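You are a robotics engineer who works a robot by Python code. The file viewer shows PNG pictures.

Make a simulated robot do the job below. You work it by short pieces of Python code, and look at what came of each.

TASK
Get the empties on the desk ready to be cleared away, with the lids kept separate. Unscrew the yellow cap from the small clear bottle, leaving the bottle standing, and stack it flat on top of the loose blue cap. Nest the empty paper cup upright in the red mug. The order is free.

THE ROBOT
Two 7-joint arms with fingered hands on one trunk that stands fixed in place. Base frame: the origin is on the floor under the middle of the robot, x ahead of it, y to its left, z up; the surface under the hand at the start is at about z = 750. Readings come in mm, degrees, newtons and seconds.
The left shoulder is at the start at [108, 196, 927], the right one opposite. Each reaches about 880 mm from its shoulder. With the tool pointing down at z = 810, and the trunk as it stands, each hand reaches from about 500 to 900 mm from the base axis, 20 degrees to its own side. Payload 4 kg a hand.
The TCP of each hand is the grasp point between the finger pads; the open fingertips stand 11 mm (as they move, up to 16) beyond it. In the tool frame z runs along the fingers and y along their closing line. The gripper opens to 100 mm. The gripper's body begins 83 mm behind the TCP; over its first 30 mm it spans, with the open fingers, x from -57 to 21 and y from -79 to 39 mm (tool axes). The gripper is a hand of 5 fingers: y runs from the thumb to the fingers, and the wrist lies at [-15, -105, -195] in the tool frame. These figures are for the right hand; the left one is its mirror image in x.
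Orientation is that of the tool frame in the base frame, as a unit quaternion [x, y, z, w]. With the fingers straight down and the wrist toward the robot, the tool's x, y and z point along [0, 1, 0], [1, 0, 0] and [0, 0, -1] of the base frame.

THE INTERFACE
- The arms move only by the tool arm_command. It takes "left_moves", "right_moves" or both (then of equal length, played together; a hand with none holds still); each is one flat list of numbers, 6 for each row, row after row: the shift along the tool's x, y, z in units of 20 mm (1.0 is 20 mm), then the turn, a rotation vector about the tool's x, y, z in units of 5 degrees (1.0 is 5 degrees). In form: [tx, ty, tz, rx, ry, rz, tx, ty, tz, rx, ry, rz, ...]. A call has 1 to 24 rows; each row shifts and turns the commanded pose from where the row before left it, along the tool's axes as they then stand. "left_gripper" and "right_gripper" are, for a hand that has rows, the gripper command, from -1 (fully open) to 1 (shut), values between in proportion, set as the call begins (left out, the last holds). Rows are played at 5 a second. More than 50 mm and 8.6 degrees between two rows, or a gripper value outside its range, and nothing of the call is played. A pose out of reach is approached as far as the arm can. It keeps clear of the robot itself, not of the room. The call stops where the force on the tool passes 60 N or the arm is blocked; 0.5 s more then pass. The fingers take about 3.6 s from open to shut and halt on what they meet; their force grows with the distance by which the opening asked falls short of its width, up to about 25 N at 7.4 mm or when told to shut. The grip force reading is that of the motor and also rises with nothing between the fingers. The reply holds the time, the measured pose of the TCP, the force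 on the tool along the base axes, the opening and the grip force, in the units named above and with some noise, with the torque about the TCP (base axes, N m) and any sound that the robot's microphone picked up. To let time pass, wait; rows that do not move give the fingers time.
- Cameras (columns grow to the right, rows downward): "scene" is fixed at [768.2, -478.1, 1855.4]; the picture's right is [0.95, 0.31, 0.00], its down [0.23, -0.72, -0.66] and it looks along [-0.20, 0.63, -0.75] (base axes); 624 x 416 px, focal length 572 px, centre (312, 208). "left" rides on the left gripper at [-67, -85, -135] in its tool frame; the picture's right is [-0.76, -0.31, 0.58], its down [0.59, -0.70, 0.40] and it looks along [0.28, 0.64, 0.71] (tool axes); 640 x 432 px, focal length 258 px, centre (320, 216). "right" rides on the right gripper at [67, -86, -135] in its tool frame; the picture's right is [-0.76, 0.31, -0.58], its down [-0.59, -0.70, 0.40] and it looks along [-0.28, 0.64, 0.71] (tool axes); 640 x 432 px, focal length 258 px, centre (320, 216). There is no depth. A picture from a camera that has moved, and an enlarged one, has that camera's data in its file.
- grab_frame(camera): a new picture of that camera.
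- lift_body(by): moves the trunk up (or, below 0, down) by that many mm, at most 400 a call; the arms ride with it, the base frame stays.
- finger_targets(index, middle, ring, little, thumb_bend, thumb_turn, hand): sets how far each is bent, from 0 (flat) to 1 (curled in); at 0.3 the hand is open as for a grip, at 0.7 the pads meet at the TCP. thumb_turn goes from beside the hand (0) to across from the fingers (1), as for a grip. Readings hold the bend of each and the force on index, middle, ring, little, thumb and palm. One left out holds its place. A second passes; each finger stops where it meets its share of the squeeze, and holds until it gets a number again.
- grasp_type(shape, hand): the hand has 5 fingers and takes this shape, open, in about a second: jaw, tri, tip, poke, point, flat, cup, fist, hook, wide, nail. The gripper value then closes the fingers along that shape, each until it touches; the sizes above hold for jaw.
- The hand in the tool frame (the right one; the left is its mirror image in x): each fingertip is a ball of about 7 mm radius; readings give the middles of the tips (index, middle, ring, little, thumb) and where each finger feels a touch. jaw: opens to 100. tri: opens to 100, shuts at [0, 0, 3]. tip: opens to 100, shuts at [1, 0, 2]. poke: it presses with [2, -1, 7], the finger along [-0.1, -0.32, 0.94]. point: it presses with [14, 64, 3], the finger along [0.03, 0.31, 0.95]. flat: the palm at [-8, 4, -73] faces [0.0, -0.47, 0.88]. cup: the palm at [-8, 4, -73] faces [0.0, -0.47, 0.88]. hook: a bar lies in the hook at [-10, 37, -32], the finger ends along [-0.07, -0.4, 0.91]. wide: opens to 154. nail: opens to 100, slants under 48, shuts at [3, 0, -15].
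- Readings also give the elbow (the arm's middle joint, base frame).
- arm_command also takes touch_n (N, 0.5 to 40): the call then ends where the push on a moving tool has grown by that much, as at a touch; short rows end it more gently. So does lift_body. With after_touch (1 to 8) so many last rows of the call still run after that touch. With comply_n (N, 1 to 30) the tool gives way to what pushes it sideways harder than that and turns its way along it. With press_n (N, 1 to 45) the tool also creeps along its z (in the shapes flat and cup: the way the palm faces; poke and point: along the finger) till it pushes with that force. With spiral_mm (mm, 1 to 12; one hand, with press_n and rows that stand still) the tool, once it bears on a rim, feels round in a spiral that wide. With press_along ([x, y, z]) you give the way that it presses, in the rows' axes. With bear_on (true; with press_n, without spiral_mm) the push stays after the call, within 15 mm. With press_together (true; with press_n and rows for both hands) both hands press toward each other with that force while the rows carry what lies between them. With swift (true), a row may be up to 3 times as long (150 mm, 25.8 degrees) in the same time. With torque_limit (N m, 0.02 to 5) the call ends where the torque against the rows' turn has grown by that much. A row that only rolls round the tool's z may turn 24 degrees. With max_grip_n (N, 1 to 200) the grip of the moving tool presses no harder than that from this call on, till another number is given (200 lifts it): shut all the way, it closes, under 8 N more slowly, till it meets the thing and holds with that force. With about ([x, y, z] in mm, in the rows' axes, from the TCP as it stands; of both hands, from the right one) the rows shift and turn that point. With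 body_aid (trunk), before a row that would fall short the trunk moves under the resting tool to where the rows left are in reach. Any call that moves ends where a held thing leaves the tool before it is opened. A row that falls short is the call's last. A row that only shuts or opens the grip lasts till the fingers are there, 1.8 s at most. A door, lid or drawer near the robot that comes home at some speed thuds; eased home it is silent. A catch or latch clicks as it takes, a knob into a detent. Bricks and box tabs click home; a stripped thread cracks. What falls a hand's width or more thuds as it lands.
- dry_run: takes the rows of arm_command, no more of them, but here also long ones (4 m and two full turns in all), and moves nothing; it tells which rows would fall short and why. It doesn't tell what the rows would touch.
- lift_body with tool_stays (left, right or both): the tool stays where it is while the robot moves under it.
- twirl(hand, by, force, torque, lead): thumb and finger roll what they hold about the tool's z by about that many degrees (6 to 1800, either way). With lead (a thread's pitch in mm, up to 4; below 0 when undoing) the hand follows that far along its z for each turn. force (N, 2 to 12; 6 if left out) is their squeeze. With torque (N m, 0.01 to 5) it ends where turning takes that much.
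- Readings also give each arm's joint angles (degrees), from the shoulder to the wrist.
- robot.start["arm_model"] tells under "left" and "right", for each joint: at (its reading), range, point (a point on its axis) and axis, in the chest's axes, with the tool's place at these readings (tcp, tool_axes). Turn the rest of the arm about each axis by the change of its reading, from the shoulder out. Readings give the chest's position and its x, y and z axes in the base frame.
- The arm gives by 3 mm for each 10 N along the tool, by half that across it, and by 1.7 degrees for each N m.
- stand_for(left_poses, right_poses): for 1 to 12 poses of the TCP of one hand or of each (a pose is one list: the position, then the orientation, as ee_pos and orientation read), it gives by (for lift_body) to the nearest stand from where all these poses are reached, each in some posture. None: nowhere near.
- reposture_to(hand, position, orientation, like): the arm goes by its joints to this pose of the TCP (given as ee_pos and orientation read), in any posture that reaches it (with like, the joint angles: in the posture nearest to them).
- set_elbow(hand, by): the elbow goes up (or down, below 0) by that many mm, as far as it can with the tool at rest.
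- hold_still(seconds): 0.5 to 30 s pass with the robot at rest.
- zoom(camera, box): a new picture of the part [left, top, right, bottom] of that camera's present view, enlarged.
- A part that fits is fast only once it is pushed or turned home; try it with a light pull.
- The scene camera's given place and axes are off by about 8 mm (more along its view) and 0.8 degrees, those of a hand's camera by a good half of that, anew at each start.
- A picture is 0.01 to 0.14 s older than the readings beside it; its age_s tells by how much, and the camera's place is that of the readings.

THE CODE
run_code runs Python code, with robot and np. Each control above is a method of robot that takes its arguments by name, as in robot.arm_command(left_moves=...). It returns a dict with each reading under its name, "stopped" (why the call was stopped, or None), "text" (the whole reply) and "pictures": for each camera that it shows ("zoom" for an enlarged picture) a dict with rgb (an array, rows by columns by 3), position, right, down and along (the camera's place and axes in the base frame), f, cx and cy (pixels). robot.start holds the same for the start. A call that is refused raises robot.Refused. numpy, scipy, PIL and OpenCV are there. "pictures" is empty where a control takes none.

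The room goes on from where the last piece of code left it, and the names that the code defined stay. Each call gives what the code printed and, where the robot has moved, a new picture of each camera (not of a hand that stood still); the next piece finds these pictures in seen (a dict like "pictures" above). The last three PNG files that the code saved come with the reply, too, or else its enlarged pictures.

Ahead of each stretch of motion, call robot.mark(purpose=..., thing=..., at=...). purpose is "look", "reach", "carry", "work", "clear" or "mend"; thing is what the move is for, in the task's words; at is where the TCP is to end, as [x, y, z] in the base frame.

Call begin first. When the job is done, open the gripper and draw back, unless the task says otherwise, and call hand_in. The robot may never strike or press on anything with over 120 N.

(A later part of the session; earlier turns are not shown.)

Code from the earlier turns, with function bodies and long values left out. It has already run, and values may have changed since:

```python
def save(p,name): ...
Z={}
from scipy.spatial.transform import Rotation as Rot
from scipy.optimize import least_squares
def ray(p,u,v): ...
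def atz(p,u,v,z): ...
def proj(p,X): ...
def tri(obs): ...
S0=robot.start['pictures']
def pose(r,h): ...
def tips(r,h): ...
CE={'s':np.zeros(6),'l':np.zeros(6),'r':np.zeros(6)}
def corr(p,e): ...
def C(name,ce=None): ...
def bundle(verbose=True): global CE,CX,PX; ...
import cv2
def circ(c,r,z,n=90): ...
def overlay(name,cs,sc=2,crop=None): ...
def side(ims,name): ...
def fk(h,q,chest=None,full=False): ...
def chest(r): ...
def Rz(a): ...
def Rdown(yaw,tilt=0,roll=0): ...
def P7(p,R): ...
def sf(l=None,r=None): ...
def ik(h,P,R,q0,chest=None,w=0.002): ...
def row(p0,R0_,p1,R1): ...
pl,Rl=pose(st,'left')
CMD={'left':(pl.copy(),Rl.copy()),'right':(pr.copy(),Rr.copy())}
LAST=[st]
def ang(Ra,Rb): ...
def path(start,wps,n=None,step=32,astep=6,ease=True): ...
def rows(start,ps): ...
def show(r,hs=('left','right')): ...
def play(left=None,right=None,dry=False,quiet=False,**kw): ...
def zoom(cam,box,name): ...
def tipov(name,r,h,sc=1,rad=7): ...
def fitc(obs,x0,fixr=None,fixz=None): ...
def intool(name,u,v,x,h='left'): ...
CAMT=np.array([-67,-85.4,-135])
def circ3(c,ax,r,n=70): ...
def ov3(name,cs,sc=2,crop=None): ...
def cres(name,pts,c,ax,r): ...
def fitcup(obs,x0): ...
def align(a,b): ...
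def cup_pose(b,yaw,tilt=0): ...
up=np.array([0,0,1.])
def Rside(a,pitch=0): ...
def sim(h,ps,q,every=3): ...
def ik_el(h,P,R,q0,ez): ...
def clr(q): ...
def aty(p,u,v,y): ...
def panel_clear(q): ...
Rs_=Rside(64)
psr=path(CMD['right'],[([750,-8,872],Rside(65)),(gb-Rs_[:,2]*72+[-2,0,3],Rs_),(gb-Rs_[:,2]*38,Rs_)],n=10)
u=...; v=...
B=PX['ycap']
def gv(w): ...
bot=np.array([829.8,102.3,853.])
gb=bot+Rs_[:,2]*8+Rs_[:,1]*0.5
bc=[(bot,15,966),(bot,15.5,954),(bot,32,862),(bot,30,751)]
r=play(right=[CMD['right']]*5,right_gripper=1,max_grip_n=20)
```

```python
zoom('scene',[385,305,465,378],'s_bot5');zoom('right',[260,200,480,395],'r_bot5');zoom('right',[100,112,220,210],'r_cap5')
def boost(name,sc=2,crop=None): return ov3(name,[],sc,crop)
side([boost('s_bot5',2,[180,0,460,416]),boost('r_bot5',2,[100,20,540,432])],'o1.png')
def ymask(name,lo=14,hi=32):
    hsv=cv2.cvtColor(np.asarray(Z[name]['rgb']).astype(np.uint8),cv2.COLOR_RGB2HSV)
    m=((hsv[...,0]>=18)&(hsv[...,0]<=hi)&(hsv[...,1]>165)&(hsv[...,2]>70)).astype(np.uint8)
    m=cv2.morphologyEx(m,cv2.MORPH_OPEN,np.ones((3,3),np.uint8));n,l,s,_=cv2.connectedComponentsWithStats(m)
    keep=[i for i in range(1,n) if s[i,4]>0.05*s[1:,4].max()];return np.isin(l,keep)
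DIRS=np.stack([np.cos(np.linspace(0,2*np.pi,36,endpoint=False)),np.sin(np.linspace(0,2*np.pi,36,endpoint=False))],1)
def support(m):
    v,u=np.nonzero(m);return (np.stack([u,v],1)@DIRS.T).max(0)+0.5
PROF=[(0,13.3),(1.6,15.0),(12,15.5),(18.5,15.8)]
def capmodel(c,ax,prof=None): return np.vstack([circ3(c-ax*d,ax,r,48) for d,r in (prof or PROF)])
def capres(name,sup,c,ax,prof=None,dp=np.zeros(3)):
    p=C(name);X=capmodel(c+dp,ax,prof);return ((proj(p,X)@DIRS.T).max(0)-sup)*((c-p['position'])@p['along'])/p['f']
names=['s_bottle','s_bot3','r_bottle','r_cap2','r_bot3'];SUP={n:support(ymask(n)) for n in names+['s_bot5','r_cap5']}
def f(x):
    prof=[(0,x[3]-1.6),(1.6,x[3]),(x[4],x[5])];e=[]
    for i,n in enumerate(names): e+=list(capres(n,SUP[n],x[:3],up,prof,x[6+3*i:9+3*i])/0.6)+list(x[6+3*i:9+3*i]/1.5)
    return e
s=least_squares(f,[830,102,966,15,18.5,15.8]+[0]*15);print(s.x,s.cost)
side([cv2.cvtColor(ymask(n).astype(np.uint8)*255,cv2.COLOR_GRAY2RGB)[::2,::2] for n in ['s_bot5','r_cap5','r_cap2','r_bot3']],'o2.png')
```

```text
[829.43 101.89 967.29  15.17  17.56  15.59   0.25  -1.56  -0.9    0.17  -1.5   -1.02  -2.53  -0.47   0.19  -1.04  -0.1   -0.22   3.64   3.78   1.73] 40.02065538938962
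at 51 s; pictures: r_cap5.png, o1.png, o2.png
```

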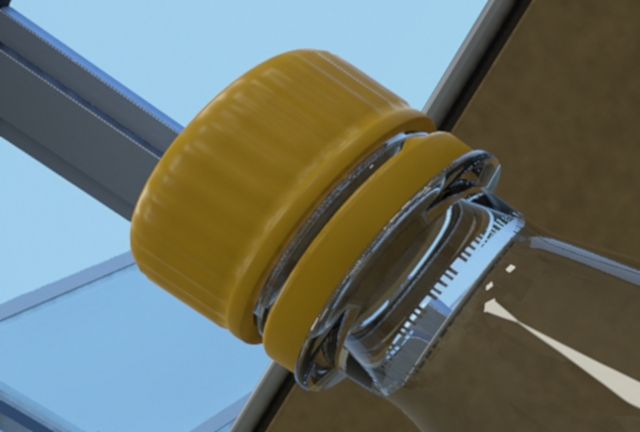

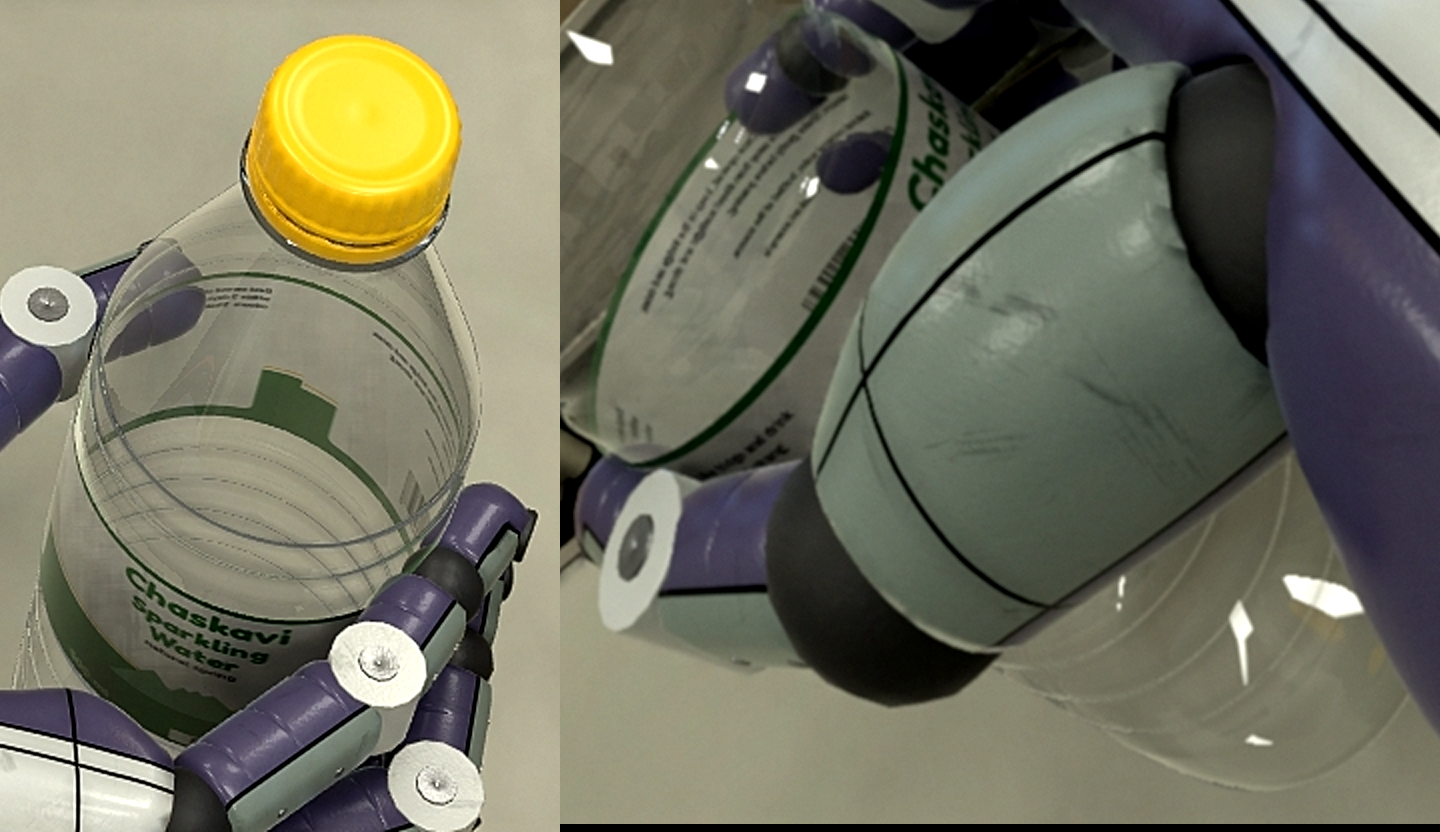

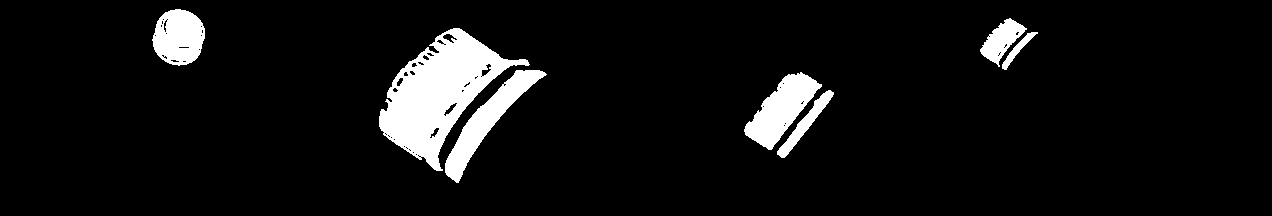

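```python
from scipy.ndimage import map_coordinates,gaussian_filter
from scipy.optimize import minimize
def ringfit(name,c0,z,r=31.9,span=8):
    p=C(name);im=np.asarray(p['rgb']).astype(float);gch=(im[...,1]-im[...,0])/(im.sum(2)+30);k=p['f']/2400
    gch=gaussian_filter(gch,1.0*k)-gaussian_filter(gch,4*k)
    def sc(x):
        uv=proj(p,circ(x,x[2],z,240));return -np.clip(map_coordinates(gch,[uv[:,1],uv[:,0]],order=1),-.01,.02).mean()*1000
    best=min(([c0[0]+a,c0[1]+b,r] for a in np.arange(-span,span,.7) for b in np.arange(-span,span,.7)),key=sc)
    s=minimize(sc,best,method='Nelder-Mead',options=dict(initial_simplex=np.array(best)+np.vstack([np.zeros(3),.4*np.eye(3)])));return s.x,s.fun
PROF=[(0,13.5),(1.6,15.15),(17.6,15.6)]
def capxy(name,z,c0,prof=None,sel=None):
    sup=support(ymask(name));sel=slice(None) if sel is None else sel
    s=least_squares(lambda x:capres(name,sup,np.array([x[0],x[1],z]),up,prof)[sel],c0[:2],loss='soft_l1',f_scale=.4);return s.x,np.std(s.fun)
for n in('s_bottle','s_bot3','s_bot5'): print(n,capxy(n,966.5,bot),ringfit(n,bot,861.5))
```

```text
s_bottle (array([829.68, 100.28]), np.float64(0.14368435505940752)) (array([829.44, 100.7 ,  32.46]), np.float64(-9.952978328982905))
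s_bot3 (array([829.6 , 100.26]), np.float64(0.14238285020601027)) (array([829.41, 100.67,  32.45]), np.float64(-7.517883985526938))
s_bot5 (array([824.14,  97.61]), np.float64(0.15336656770326657)) (array([826.28,  96.72,  32.47]), np.float64(-8.583175979267883))
at 51 s; pictures: none, as the robot has not moved
```

```python
base0=np.array([829.0,96.5,750.]);ax0=np.array([-2.4,1.3,105]);ax0/=np.linalg.norm(ax0)
Rstr=align(ax0,up);base1=np.array([791.0,105.0,750.])
pr0,Rr0=CMD['right']
def rpose(t,dz):
    Rt=Rot.from_rotvec(Rot.from_matrix(Rstr).as_rotvec()*t).as_matrix()
    return base0+(base1-base0)*t+[0,0,dz]+Rt@(pr0-base0),Rt@Rr0
n=17
psr=path(CMD['right'],[rpose(.12,2),rpose(1,2)],n=10);psr+= [psr[-1]]*(n-10)
LEAN=2.5
psl=path(CMD['left'],[([745,250,1012],Rdown(-12,5)),([788,107,997],Rdown(-33,5))],n=n)
play(left=psl,right=psr,dry=True);sim('left',psl,LAST[-1]['left_joint angles'],4)
robot.mark(purpose='reach',thing='yellow cap',at=[791.,105.,964.])
r=robot.grasp_type(shape='tri',hand='left')
r=play(left=psl,right=psr,left_gripper=gv(52));print(r.get('right_touch'))
```

```text
every row is in reach
left fingertips at the last pose, as now bent (base frame): [[830.0, 71.0, 1002.0], [841.0, 86.0, 998.0], [849.0, 99.0, 1002.0], [853.0, 116.0, 1022.0], [738.0, 139.0, 989.0]]
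right fingertips at the last pose, as now bent (base frame): [[828.0, 107.0, 860.0], [827.0, 106.0, 842.0], [827.0, 103.0, 826.0], [833.0, 80.0, 811.0], [768.0, 135.0, 856.0]]
0 [654. 509. 987.] [138.  64. -90.  72.  76. -83.  25.] 0.0 elbow [ 262.  492. 1016.] wrist [ 538.  482. 1175.]
4 [ 691.  409. 1004.] [136.  56. -89.  71.  81. -81.  23.] 0.0 elbow [ 300.  463. 1033.] wrist [ 570.  407. 1190.]
8 [ 728.  302. 1011.] [134.  45. -86.  67.  86. -78.  18.] 0.0 elbow [ 344.  419. 1045.] wrist [ 609.  328. 1197.]
12 [ 763.  194. 1009.] [130.  32. -83.  57.  92. -75.   7.] 0.0 elbow [ 389.  354. 1050.] wrist [ 653.  250. 1194.]
16 [788. 107. 997.] [127.  19. -80.  42.  97. -73.  -8.] 0.0 elbow [ 421.  279. 1047.] wrist [ 694.  186. 1182.]
t 56.5 stopped None chest [91.4, 0.1, 931.2]
left pos [786.3 107.5 997.7] err [-1.7  0.5  0.7] aerr [0.04 0.   0.19] F [-0.4, 0.0, -0.5] T [0.02, 0.0, -0.01] w 52.8 gf 0.0 [0.0, 0.0, 0.0, 0.0, 0.0, 0.1]
   q [127.4, 18.8, -78.7, 41.9, 95.4, -74.3, -7.3] elbow [420.6, 279.1, 1046.0] bend [0.49, 0.49, 0.93, 0.96, 0.5, 1.0]
   tips [[-8.3, 33.3, 4.0], [9.8, 33.2, 3.3], [24.8, -15.4, -40.7], [34.0, -16.0, -47.9], [0.0, -34.6, 2.6]]
right pos [798.5 114.8 853.9] err [ 0.39 -1.7  -1.11] aerr [-0.12  0.2   0.1 ] F [-0.3, 0.3, -0.9] T [0.0, 0.0, 0.04] w 51.0 gf 20.5 [17.9, 3.0, 2.7, 0.1, 22.4, 0.1]
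   q [111.3, 16.2, -110.4, 79.3, 164.2, 37.8, 30.3] elbow [443.7, -267.0, 937.5] bend [0.51, 0.51, 0.5, 0.43, 0.49, 1.0]
   tips [[6.5, 30.5, 4.2], [-10.3, 30.9, 2.6], [-26.9, 32.7, 0.5], [-43.2, 41.9, -14.1], [0.0, -34.5, 2.3]]
  >> left joints allow a turn about the tool's z of [10.0, -80.0]
  >> right joints allow a turn about the tool's z of [0.0, -90.0]
[[7.3, 27.7, -14.5], [-10.9, 28.2, -1.2], [-27.4, 27.6, -0.8], None, [-0.1, -33.0, -3.5]]
at 56 s; pictures: scene, right, left
```

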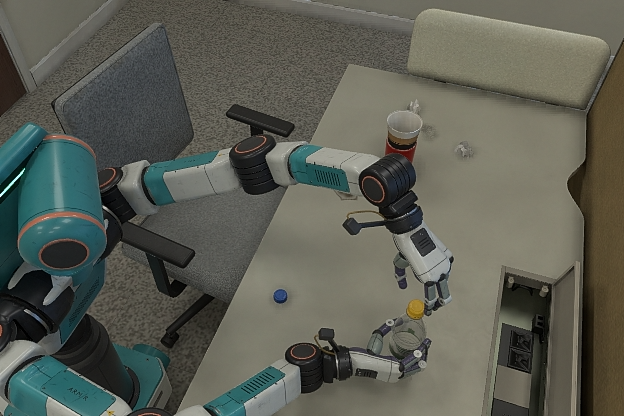

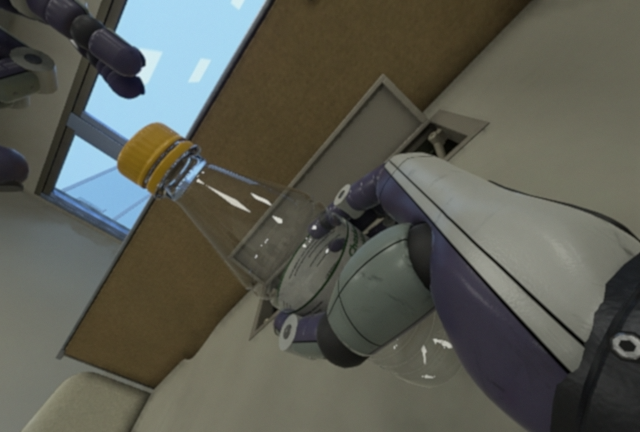

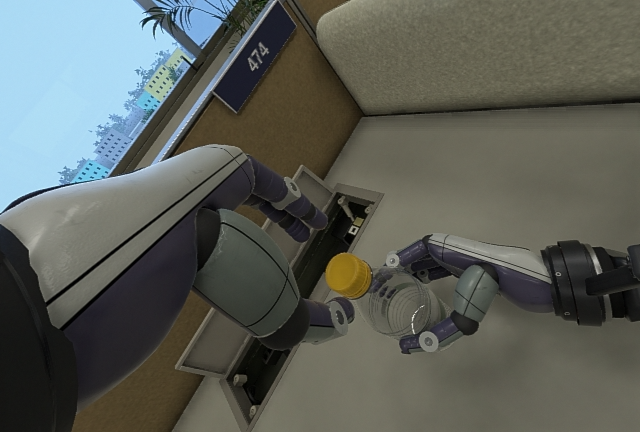

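```python
pr1,Rr1=CMD['right']
robot.mark(purpose='carry',thing='small clear bottle',at=[float(x) for x in pr1-[0,0,2.5]])
r=play(right=path(CMD['right'],[(pr1-[0,0,4.8],Rr1)],n=6,ease=False),touch_n=2.0);print(r.get('right_touch'))
if r['stopped']: CMD['right']=(np.array([pr1[0],pr1[1],r['right_ee_pos'][2]]),Rr1)
rl=r
zoom('left',[275,200,425,345],'l_cap6');zoom('right',[0,10,230,210],'r_cap6');zoom('scene',[368,265,472,350],'s_cap6')
```

```text
t 58.1 stopped stopped in row 6 (right hand): the force on the tool changed by as much as was asked; the commanded pose now lies on the row's line, as far along as the tool got chest [89.4, -0.8, 930.4]
right pos [799.6 113.9 852.6] err [ 1.49 -2.6   2.39] aerr [-0.12  0.2   0.1 ] F [-0.9, -0.7, 0.6] T [0.0, 0.01, 0.01] w 51.0 gf 20.6 [17.7, 3.0, 2.7, 0.0, 22.1, 0.0]
   q [111.0, 16.2, -110.2, 79.1, 163.9, 37.6, 30.4] elbow [446.5, -264.7, 935.4] bend [0.51, 0.51, 0.5, 0.45, 0.49, 1.0]
   tips [[6.5, 30.5, 4.2], [-10.3, 30.9, 2.6], [-26.9, 32.7, 0.5], [-42.8, 40.3, -13.7], [1.6, -36.0, 2.5]]
  >> right joints allow a turn about the tool's z of [0.0, -90.0]
  >> stopped in row 6 (right hand) the force on the tool changed by as much as was asked; the commanded pose now lies on the row's line, as far along as the tool got
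[[6.6, 28.2, -13.8], [-10.7, 28.3, -1.8], [-26.1, 28.5, -2.2], None, [1.2, -33.0, -4.1]]
at 58 s; pictures: scene, l_cap6.png, r_cap6.png, s_cap6.png
```

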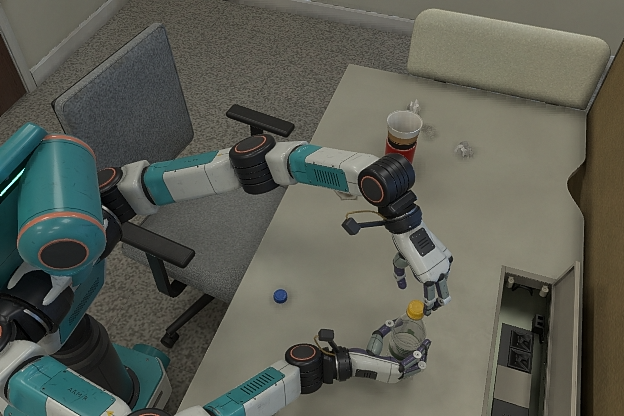

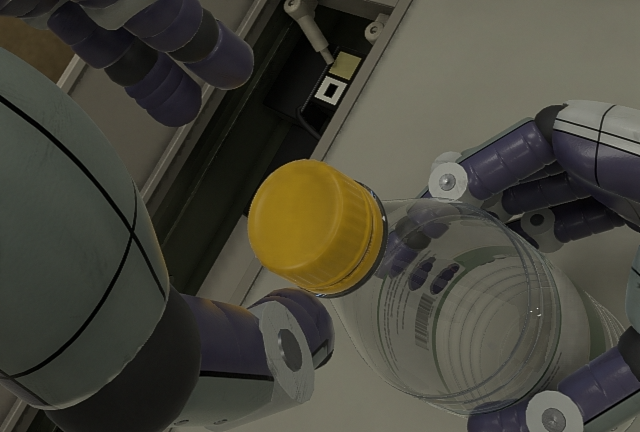

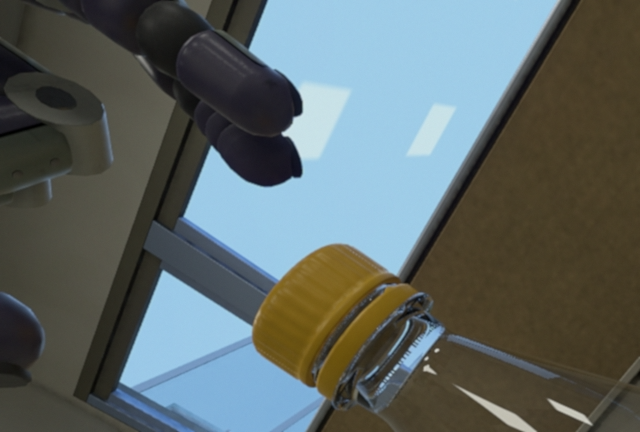

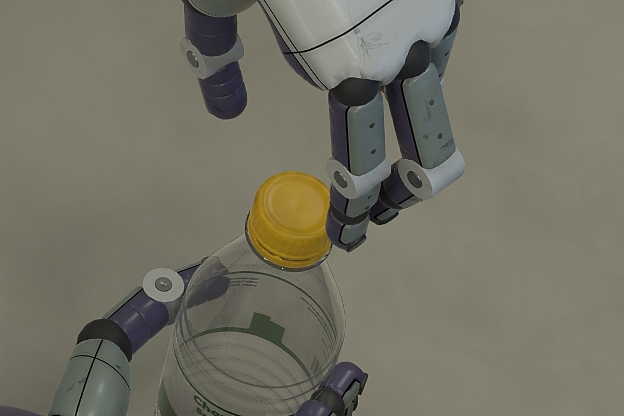

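```python
print(rl['left_ee_pos'],rl['left_fingertips'],CMD['left'][0])
CAMR=Rl.T@np.stack([S0['left'][k] for k in('right','down','along')],1)
def pin_left(name):
    p,R=CMD['left'];q=dict(Z[name]);q['position']=p+R@CAMT;q['right'],q['down'],q['along']=(R@CAMR).T;Z[name]=q
print(Z['l_cap6']['position']-CMD['left'][1]@CAMT);pin_left('l_cap6')
def ctips(r): p,R=CMD['left'];return p+np.array(r['left_fingertips'])@R.T
TT=ctips(rl)
for n in('l_cap6','r_cap6','s_cap6'): print(n,proj(C(n),TT[[0,1,4]]))
supl=support(ymask('l_cap6'))
s=least_squares(lambda x:capres('l_cap6',supl,x,up),[791,105,966]);print('left only',s.x,np.std(s.fun));cl=s.x
for z in(964,966,968): print(z,capxy('l_cap6',z,cl))
def rmask(name):
    im=np.asarray(Z[name]['rgb']).astype(np.uint8);hsv=cv2.cvtColor(im,cv2.COLOR_RGB2HSV)
    m=((hsv[...,0]>=17)&(hsv[...,0]<=32)&(im[...,0].astype(int)-im[...,2]>58)).astype(np.uint8)
    m=cv2.morphologyEx(m,cv2.MORPH_OPEN,np.ones((3,3),np.uint8));n,l,s,_=cv2.connectedComponentsWithStats(m)
    return np.isin(l,[i for i in range(1,n) if s[i,4]>0.1*s[1:,4].max()])
supr=support(rmask('r_cap6'))
def f(x):
    e=list(capres('l_cap6',supl,x[:3],up)/1.0)+list(capres('r_cap6',supr,x[:3],up,None,x[3:6])/1.0)
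    e+=list((proj(C('r_cap6'),TT[[0,1,4]]+x[3:6])-[[262,101],[268,156],[0,338]]).ravel()/3)+list(x[3:6]/2.5);return e
s=least_squares(f,[791,105,966,0,0,0]);print('both',s.x,s.cost,s.fun[72:]);capc=s.x[:3]
fr={'left_ee_pos':CMD['left'][0],'left_orientation':Rot.from_matrix(CMD['left'][1]).as_quat(),'left_fingertips':rl['left_fingertips']}
def both(name,c,fr,crop=None,sc=1,prof=None):
    im=tipov(name,fr,'left',sc)
    for u,v in proj(C(name),capmodel(c,up,prof)): cv2.circle(im,(int(round(u*sc)),int(round(v*sc))),1,(255,0,0),-1)
    return im if crop is None else im[crop[1]*sc:crop[3]*sc,crop[0]*sc:crop[2]*sc]
side([both('l_cap6',capc,fr,[100,0,420,400],2),both('r_cap6',capc,fr,[0,40,450,432],2),both('s_cap6',capc,fr,[180,40,430,300],2)],'o1.png')
print(ringfit('s_cap6',capc,861.5))
```

```text
[786.1, 107.2, 998.3] [[-8.3, 33.3, 4.0], [9.8, 33.2, 3.3], [24.8, -15.4, -40.7], [34.0, -16.0, -47.9], [0.0, -34.6, 2.6]] [788. 107. 997.]
[ 787.41  107.55 1000.16]
l_cap6 [[223.59  65.75]
 [169.   105.4 ]
 [287.48 337.22]]
r_cap6 [[276.95  94.81]
 [276.55 151.94]
 [  0.33 324.32]]
s_cap6 [[350.57 228.84]
 [385.91 200.1 ]
 [230.36  97.13]]
left only [793.53 104.55 966.21] 0.23072319797237645
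964 (array([795.16, 104.58]), np.float64(0.23743341928505796))
966 (array([793.69, 104.57]), np.float64(0.23171443460082727))
968 (array([792.2 , 104.55]), np.float64(0.22674477837459342))
both [792.73 104.91 967.     1.46   4.73   1.56] 22.39827882455756 [ 1.44  2.66 -0.34  2.55 -2.09 -0.42  0.58  1.89  0.63]
(array([791.08, 104.8 ,  32.26]), np.float64(-7.283420835882495))
at 58 s; pictures: none, as the robot has not moved
```

View /workdir/runs/start0/o1.png

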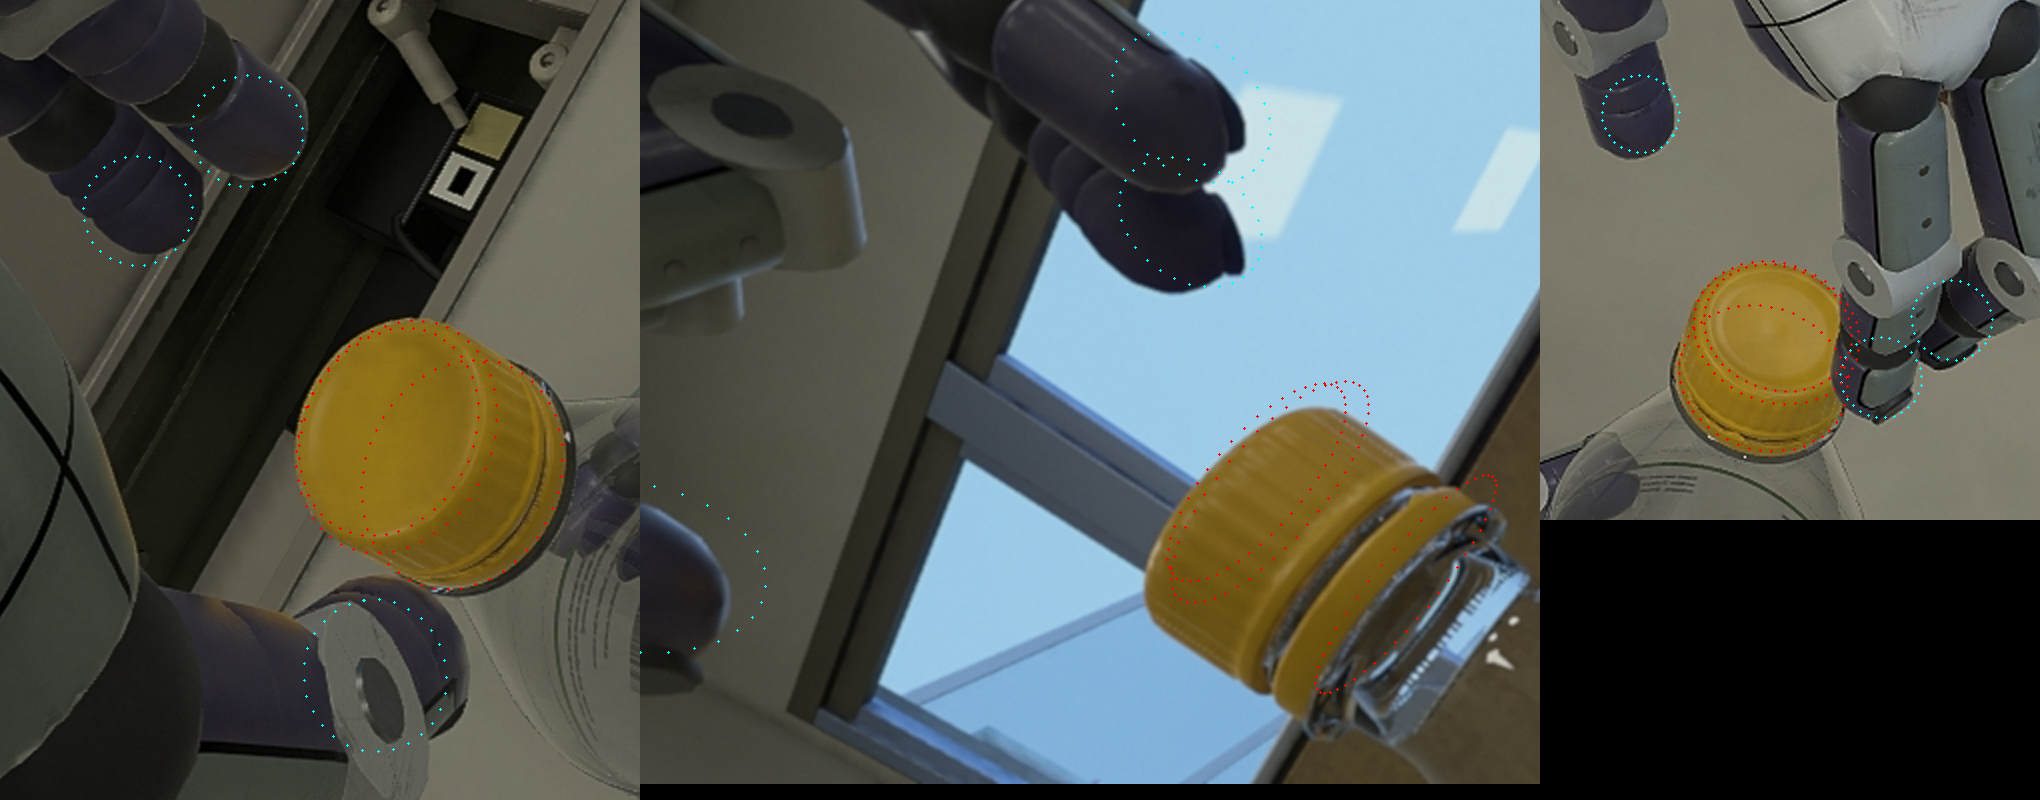

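```python
capc=np.array([793.0,104.7,966.7])
CT=np.array([0.3,0,3.5])
def cpose(yaw,dz=0,lean=LEAN):
    R=Rdown(yaw,lean);return capc+[0,0,-6+dz]-R@CT,R
Y0,Y1=-42,42
ps=path(CMD['left'],[cpose(-39,12),cpose(Y0)],n=5)
play(left=ps+[cpose(y) for y in np.linspace(Y0,Y1,13)[1:]],dry=True)
robot.mark(purpose='reach',thing='yellow cap',at=[float(x) for x in cpose(Y0)[0]])
r=play(left=ps,left_gripper=gv(42))
def views(tag=''):
    zoom('left',[265,195,385,305],'l_c'+tag);zoom('right',[50,75,240,235],'r_c'+tag);zoom('scene',[360,285,470,375],'s_c'+tag)
views()
```

```text
every row is in reach
left fingertips at the last pose, as now bent (base frame): [[821.0, 122.0, 963.0], [809.0, 134.0, 963.0], [762.0, 111.0, 1006.0], [755.0, 118.0, 1013.0], [766.0, 82.0, 961.0]]
t 59.6 stopped None chest [89.9, -0.6, 930.5]
left pos [788.5 103.9 964.4] err [-4.19 -0.68  0.2 ] aerr [-0.11 -0.06  0.31] F [0.0, -0.2, 1.4] T [0.0, 0.01, 0.0] w 41.3 gf 0.1 [0.0, 0.0, 0.0, 0.1, 0.0, 0.0]
   q [124.2, 15.7, -75.9, 34.6, 98.2, -76.8, -20.6] elbow [429.4, 262.6, 1028.9] bend [0.53, 0.53, 0.93, 0.96, 0.53, 1.0]
   tips [[-8.3, 27.4, 4.4], [9.0, 28.3, 4.2], [24.8, -15.4, -40.7], [34.0, -16.0, -47.9], [0.0, -28.9, 3.0]]
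  >> left joints allow a turn about the tool's z of [0.0, -90.0]
at 60 s; pictures: scene, left, l_c.png, r_c.png, s_c.png
```

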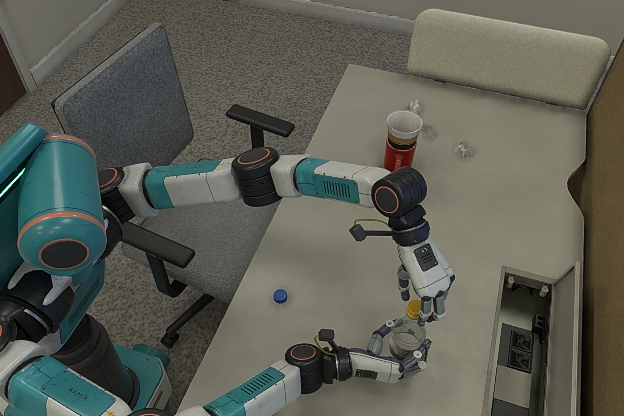

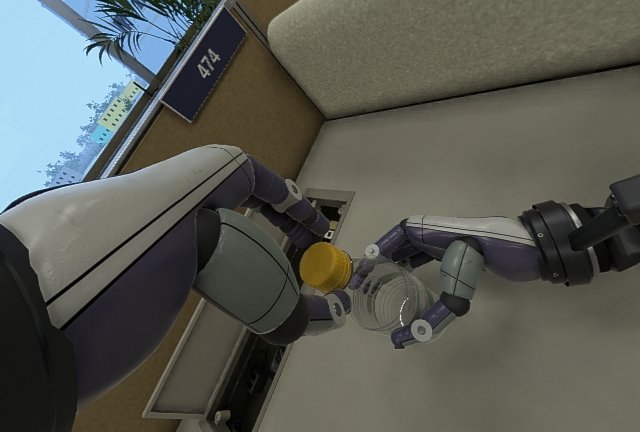

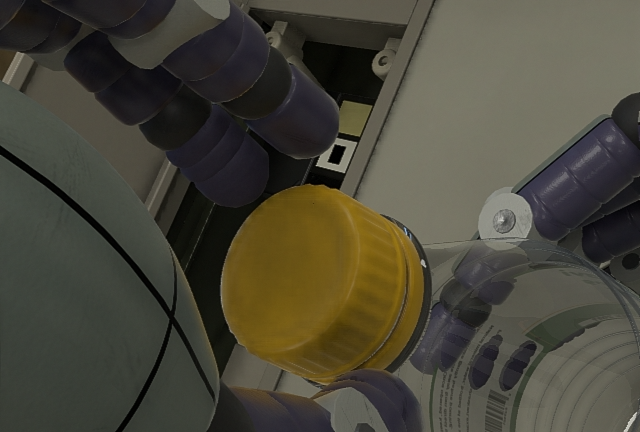

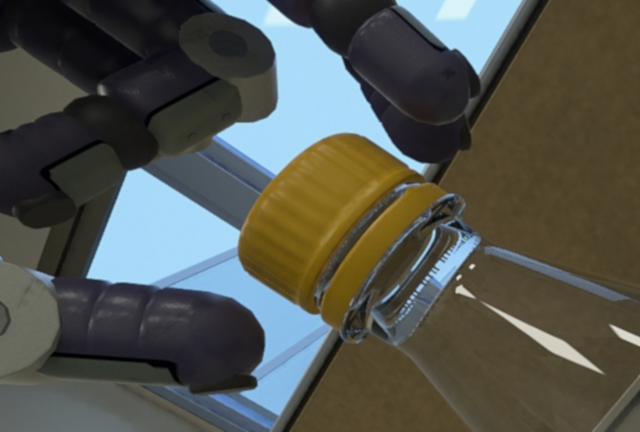

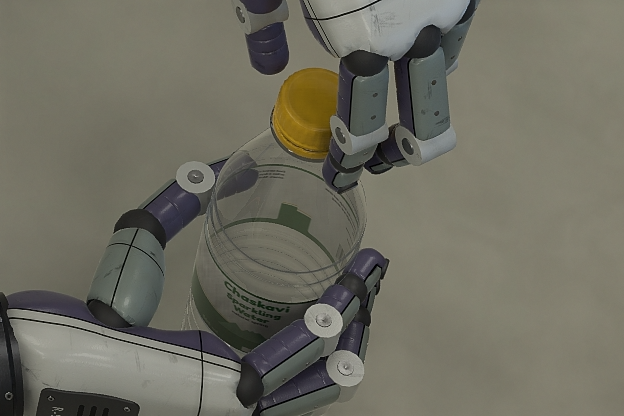

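```python
def cap_in_tool(name,prof=None,sel=None,zfix=None):
    pin_left(name);sup=support(ymask(name));sel=slice(None) if sel is None else sel;p,R=CMD['left']
    f=lambda x:list(capres(name,sup,x,up,prof)[sel])+([] if zfix is None else [10*(x[2]-zfix)])
    s=least_squares(f,p+[0,0,2.5],loss='soft_l1',f_scale=.3);return s.x,R.T@(s.x-p),np.round(np.std(s.fun),2)
print(cap_in_tool('l_c'),cap_in_tool('l_c',zfix=966.7))
TT=ctips(r)
supr=support(rmask('r_c'));s=least_squares(lambda x:capres('r_c',supr,x,up),capc,loss='soft_l1');cr=s.x;print('cap in right cam',cr,np.std(s.fun))
pc=C('r_c')
for nm,uv,X in(('index',(434,88),TT[0]),('middle',(428,131),TT[1]),('thumb',(219,342),TT[4])):
    o,d=ray(pc,*uv);Xe=X-capc+cr;Y=o+d*((Xe-o)@d);print(nm,'rel cap top seen',Y-cr,'expected',X-capc)
```

```text
(array([792.88, 104.91, 966.71]), array([ 0.38,  0.03, -2.51]), np.float64(0.39)) (array([792.89, 104.91, 966.7 ]), array([ 0.38,  0.04, -2.5 ]), np.float64(0.38))
cap in right cam [794.22 110.82 968.72] 0.5201213343434742
index rel cap top seen [ 15.3  -26.57  -5.67] expected [ 14.62 -24.73  -5.7 ]
middle rel cap top seen [ 27.18 -13.54  -4.99] expected [ 26.86 -12.47  -5.46]
thumb rel cap top seen [-21.19  18.89  -7.46] expected [-21.67  19.11  -6.76]
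at 60 s; pictures: none, as the robot has not moved
```

```python
robot.mark(purpose='work',thing='yellow cap',at=[float(x) for x in cpose(Y1)[0]])
r=play(left=[CMD['left']]*2,left_gripper=1,max_grip_n=22);print(r.get('left_touch'),r['right_contact_force'],r['right_finger forces'])
views('a')
if r['left_finger forces'][4]>12 and 24<r['left_grip_width']<33:
    r=play(left=[cpose(y) for y in (-39,-35,-30,-24,-18)],torque_limit=1.2);print(r.get('left_touch'),r['right_contact_force'],r['right_wrist_torque'],r['right_finger forces'])
    views('b')
```

```text
t 61.5 stopped None chest [89.9, -0.6, 930.5]
left pos [788.7 103.9 964.3] err [-3.99 -0.68  0.1 ] aerr [-0.05  0.09  0.31] F [0.6, 0.0, -0.1] T [0.01, 0.01, 0.01] w 21.0 gf 19.0 [10.4, 7.7, 0.0, 0.1, 16.8, 0.1]
   q [124.2, 15.6, -75.8, 34.4, 98.2, -76.9, -20.7] elbow [428.3, 259.7, 1030.3] bend [0.63, 0.62, 0.99, 1.0, 0.58, 1.0]
   tips [[-8.9, 13.7, 4.0], [10.1, 18.0, 3.4], [23.0, -19.1, -49.5], [32.2, -17.6, -58.5], [-0.1, -22.1, 3.2]]
  >> left joints allow a turn about the tool's z of [0.0, -90.0]
[[-6.8, 11.0, 2.7], [7.9, 13.5, 1.2], None, None, [0.6, -17.2, 2.4]] [-0.5, 1.3, 1.6] [17.1, 2.9, 2.9, 0.1, 22.8, 0.1]
at 61 s; pictures: scene, left, l_ca.png, r_ca.png, s_ca.png
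```

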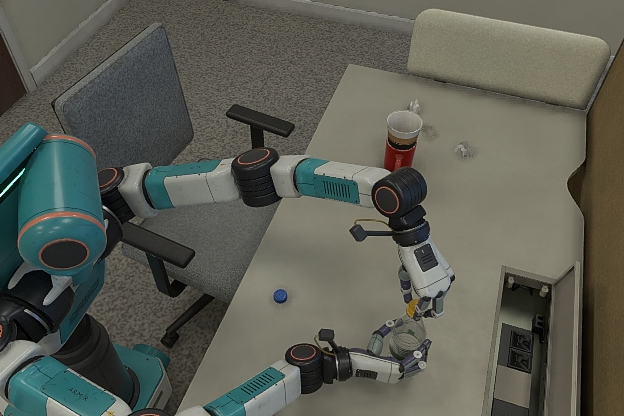

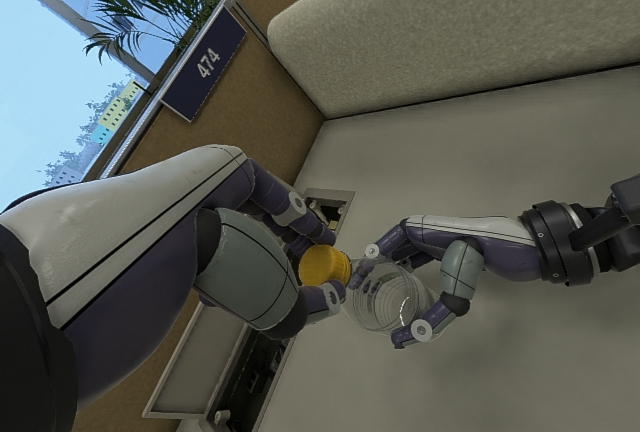

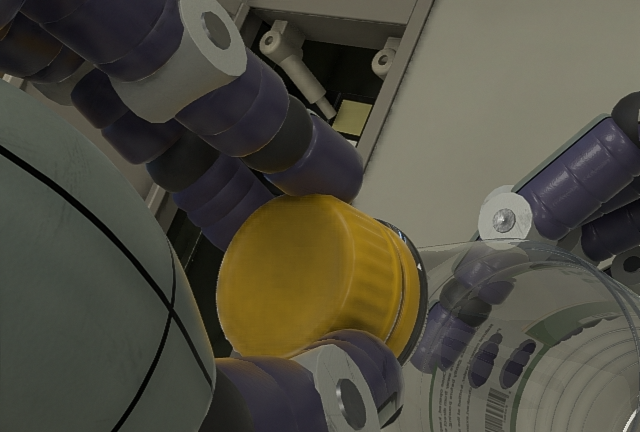

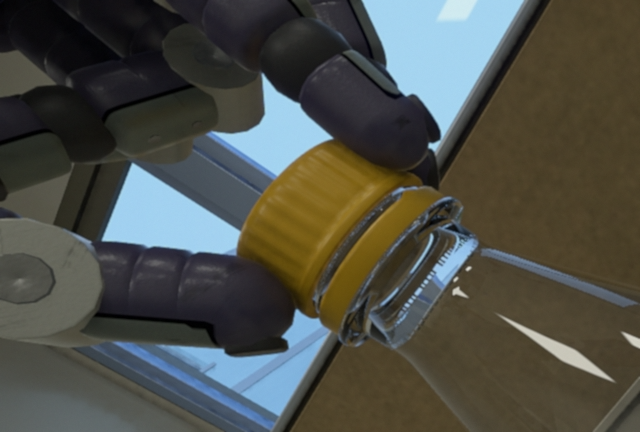

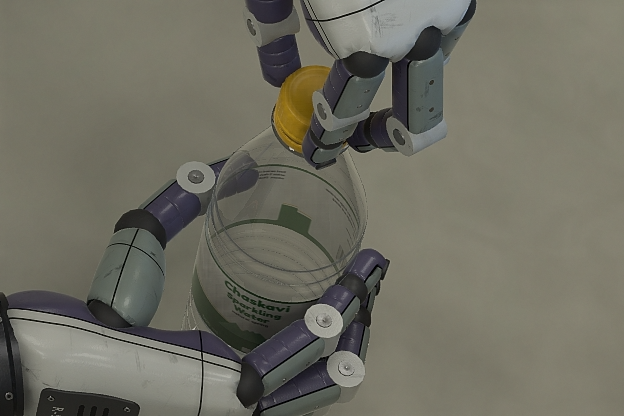

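```python
def brief(r): print('t',r['time_s'],r['stopped'],'| L F',r['left_contact_force'],'T',r['left_wrist_torque'],'w',r['left_grip_width'],r['left_finger forces'],'| R F',r['right_contact_force'],'T',r['right_wrist_torque'],r['right_finger forces'],[ (k,r[k]) for k in r if 'sound' in k or 'heard' in k])
r=play(left=[cpose(y,0.008*(y-Y0)) for y in (-39,-35,-30,-24,-18)],torque_limit=1.2);print(r.get('left_touch'));brief(r)
views('b')
```

```text
t 63.0 stopped None chest [89.9, -0.6, 930.9]
left pos [792.1 104.6 964.6] err [-0.66  0.14  0.21] aerr [-0.12 -0.11  0.18] F [1.6, -1.7, 0.4] T [-0.05, -0.07, -0.24] w 18.3 gf 22.2 [12.1, 12.2, 0.0, 0.1, 18.9, 0.0]
   q [126.6, 20.1, -84.1, 50.4, 86.8, -72.6, 14.1] elbow [421.2, 284.3, 1039.5] bend [0.67, 0.6, 1.0, 1.0, 0.58, 1.0]
   tips [[-8.9, 11.2, 3.0], [8.4, 19.8, 4.3], [23.1, -19.0, -55.3], [32.3, -17.4, -62.7], [6.1, -21.5, 1.7]]
  >> left joints allow a turn about the tool's z of [30.0, -70.0]
[[-6.3, 9.3, 1.7], [7.5, 15.1, 3.4], None, None, [5.3, -15.6, 2.4]]
t 63.0 None | L F [1.6, -1.7, 0.4] T [-0.05, -0.07, -0.24] w 18.3 [12.1, 12.2, 0.0, 0.1, 18.9, 0.0] | R F [-1.5, 1.6, 2.7] T [-0.14, -0.03, 0.23] [16.7, 2.5, 2.3, 0.0, 21.3, 0.0] []
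at 63 s; pictures: scene, left, l_cb.png, r_cb.png, s_cb.png
```

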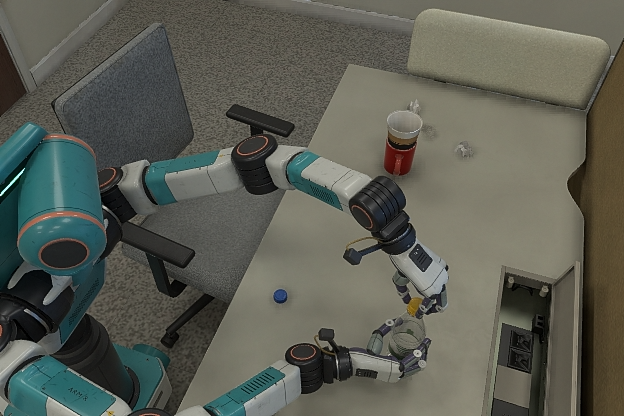

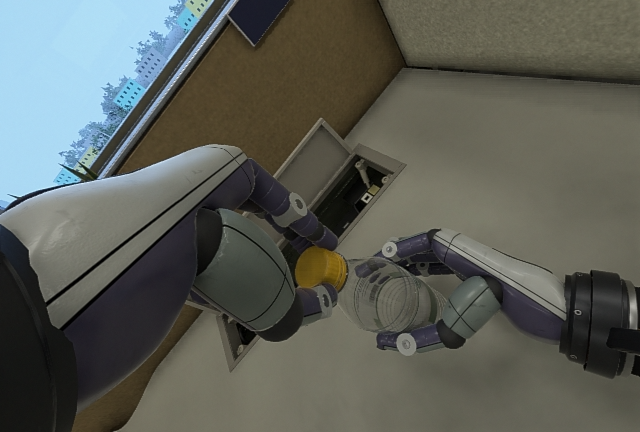

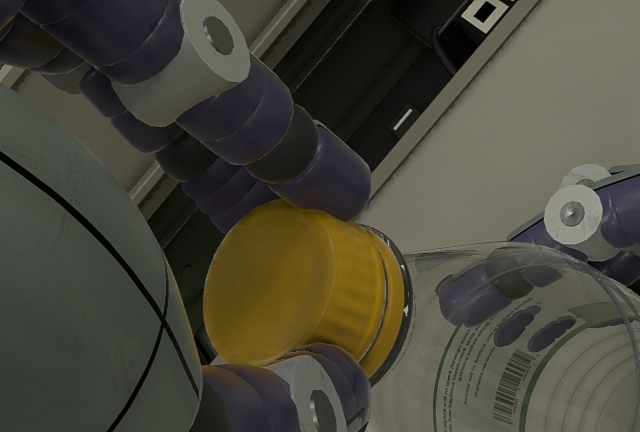

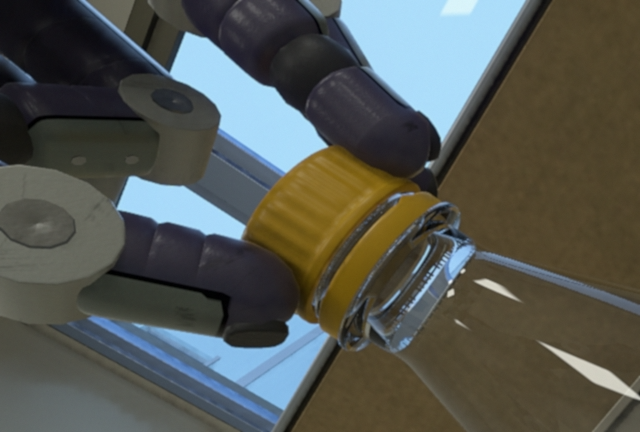

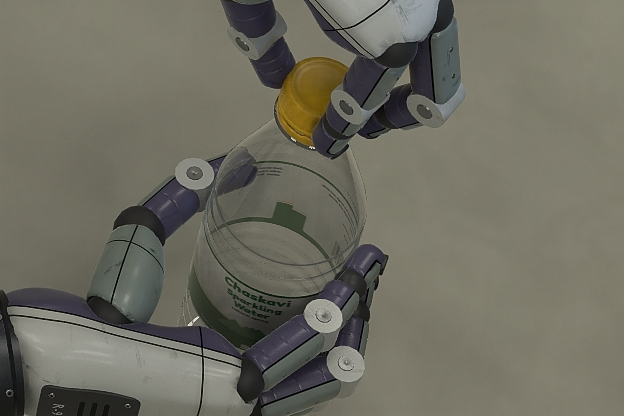

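```python
r=play(left=[cpose(y,0.008*(y-Y0)) for y in (-14,-9,-4,1,6)],torque_limit=1.0,max_grip_n=200);print(r.get('left_touch'));brief(r)
views('c')
```

```text
t 64.9 stopped stopped in row 5 (left hand): the held thing left the tool; the commanded pose is now the measured one chest [90.7, -0.0, 930.6]
left pos [793.9 103.8 965.9] err [ 1.02 -0.59  1.32] aerr [-0.13  0.06 -0.  ] F [4.4, -1.5, -1.1] T [0.04, -0.03, -0.01] w 0.6 gf 25.3 [0.1, 0.0, 0.0, 0.1, 0.0, 0.0]
   q [130.6, 16.5, -92.2, 51.5, 78.9, -77.3, 41.8] elbow [422.6, 263.2, 1057.3] bend [0.69, 0.73, 1.0, 1.0, 0.72, 1.0]
   tips [[-8.8, 8.3, 1.5], [8.2, 0.0, -0.6], [23.1, -19.0, -55.3], [32.3, -17.4, -62.7], [-3.5, 2.2, -2.8]]
  >> left joints allow a turn about the tool's z of [50.0, -40.0]
  >> stopped in row 5 (left hand) the held thing left the tool; the commanded pose is now the measured one
None
t 64.9 stopped in row 5 (left hand): the held thing left the tool; the commanded pose is now the measured one | L F [4.4, -1.5, -1.1] T [0.04, -0.03, -0.01] w 0.6 [0.1, 0.0, 0.0, 0.1, 0.0, 0.0] | R F [-4.6, 1.8, 0.5] T [-0.2, -0.52, -0.02] [15.9, 2.3, 3.9, 0.0, 24.8, 0.0] []
at 65 s; pictures: scene, left, l_cc.png, r_cc.png, s_cc.png
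```

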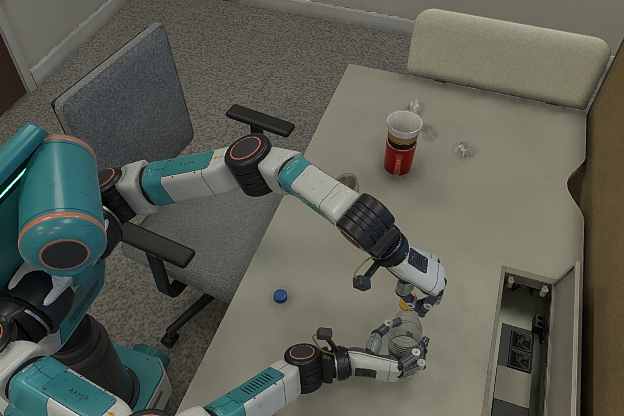

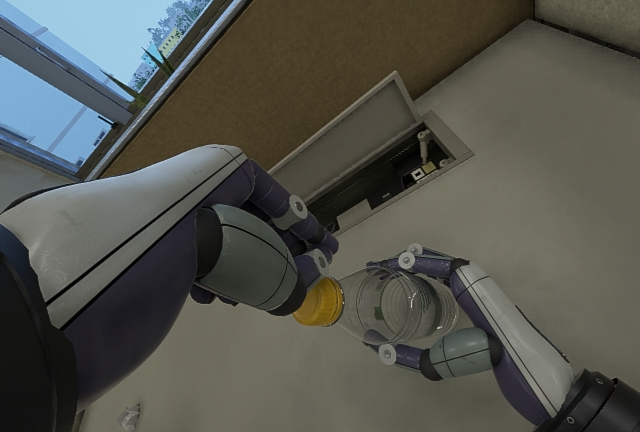

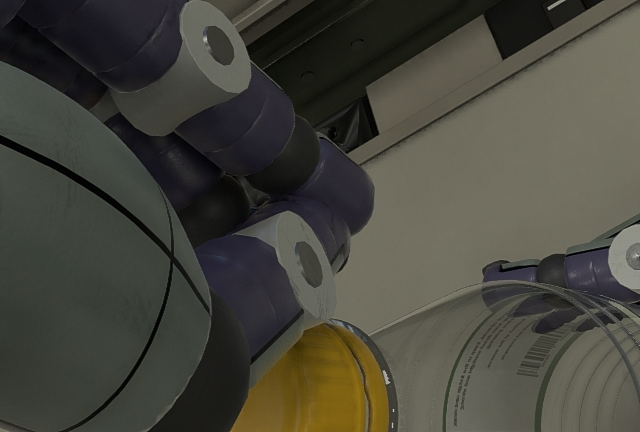

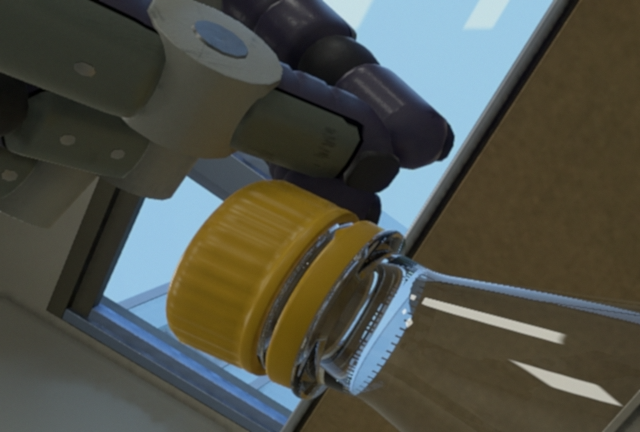

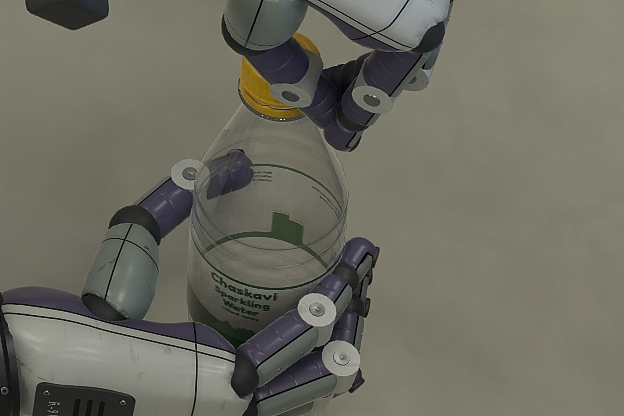

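```python
print(r['text'])
zoom('left',[270,225,470,385],'l_d');zoom('right',[70,100,480,400],'r_d');zoom('scene',[350,280,470,400],'s_d')
supr=support(rmask('r_cc'))
def capfit_r(name,x0):
    sup=support(rmask(name))
    def f(x):
        ax=np.array([x[3],x[4],1.]);return capres(name,sup,x[:3],ax/np.linalg.norm(ax))
    s=least_squares(f,list(x0)+[0,0],loss='soft_l1',f_scale=.4);return s.x,np.std(s.fun)
for n in('r_c','r_ca','r_cb','r_cc'):
    x,e=capfit_r(n,capc);print(n,x,e,Z[n]['position'],x[:3]-Z[n]['position'])
for n in('s_c','s_ca','s_cb','s_cc'): print(n,ringfit(n,capc,861.5,32.4,12))
```

```text
time_s: 64.9
left_ee_pos: [793.9, 103.8, 965.9]
left_orientation: [0.669, 0.743, 0.015, 0.015]
left_contact_force: [4.4, -1.5, -1.1]
left_wrist_torque: [0.04, -0.03, -0.01]
left_grip_width: 0.6
left_finger_force: 25.3
left_shape: tri
left_bend: [0.69, 0.73, 1.0, 1.0, 0.72, 1.0]
left_finger forces: [0.1, 0.0, 0.0, 0.1, 0.0, 0.0]
left_fingertips: [[-8.8, 8.3, 1.5], [8.2, 0.0, -0.6], [23.1, -19.0, -55.3], [32.3, -17.4, -62.7], [-3.5, 2.2, -2.8]]
left_joint angles: [130.6, 16.5, -92.2, 51.5, 78.9, -77.3, 41.8]
left_elbow: [422.6, 263.2, 1057.3]
right_ee_pos: [796.2, 115.3, 852.7]
right_orientation: [0.598, 0.38, 0.601, -0.371]
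right_contact_force: [-4.6, 1.8, 0.5]
right_wrist_torque: [-0.2, -0.52, -0.02]
right_grip_width: 48.7
right_finger_force: 20.3
right_shape: jaw
right_bend: [0.52, 0.52, 0.49, 0.37, 0.5, 1.0]
right_finger forces: [15.9, 2.3, 3.9, 0.0, 24.8, 0.0]
right_fingertips: [[6.2, 29.0, 3.7], [-11.3, 29.8, 3.4], [-26.7, 33.8, 0.3], [-44.8, 49.2, -19.0], [-0.9, -34.5, 3.6]]
right_touch: [[7.0, 26.2, -11.9], [-11.9, 29.7, -5.8], [-28.7, 31.8, -7.8], -, [-0.2, -33.8, -7.0]]
right_joint angles: [110.8, 16.3, -110.1, 79.6, 162.0, 38.6, 29.7]
right_elbow: [448.3, -263.3, 935.5]
left joints allow a turn about the tool's z of: [50.0, -40.0]
trunk travel left (down, up): [-127.0, 620.0]
chest position: [90.7, -0.0, 930.6]
chest axes: [[0.9538, -0.0001, -0.3006], [0.0001, 1.0, -0.0001], [0.3006, 0.0, 0.9538]]
stopped in row 5 (left hand): the held thing left the tool; the commanded pose is now the measured one
r_c [792.51 109.65 968.38  -0.05  -0.04] 0.38893481096190474 [664.6  30.5 921.7] [127.91  79.15  46.68]
r_ca [796.68 113.74 970.08  -0.03  -0.01] 0.6609703528227097 [664.4  30.7 921.8] [132.28  83.04  48.28]
r_cb [795.44 116.23 970.52  -0.05   0.03] 1.342507444356928 [664.6  30.7 923.3] [130.84  85.53  47.22]
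r_cc [791.33 128.46 966.09   2.31   0.34] 2.53760911287036 [660.2  32.4 919.4] [131.13  96.06  46.69]
s_c (array([791.65, 104.7 ,  32.32]), np.float64(-7.819846163088749))
s_ca (array([791.72, 104.82,  32.17]), np.float64(-9.161600805209188))
s_cb (array([790.67, 106.7 ,  31.8 ]), np.float64(-10.415273144918624))
s_cc (array([783.81, 109.77,  33.59]), np.float64(-7.007532056268648))
at 65 s; pictures: l_d.png, r_d.png, s_d.png
```

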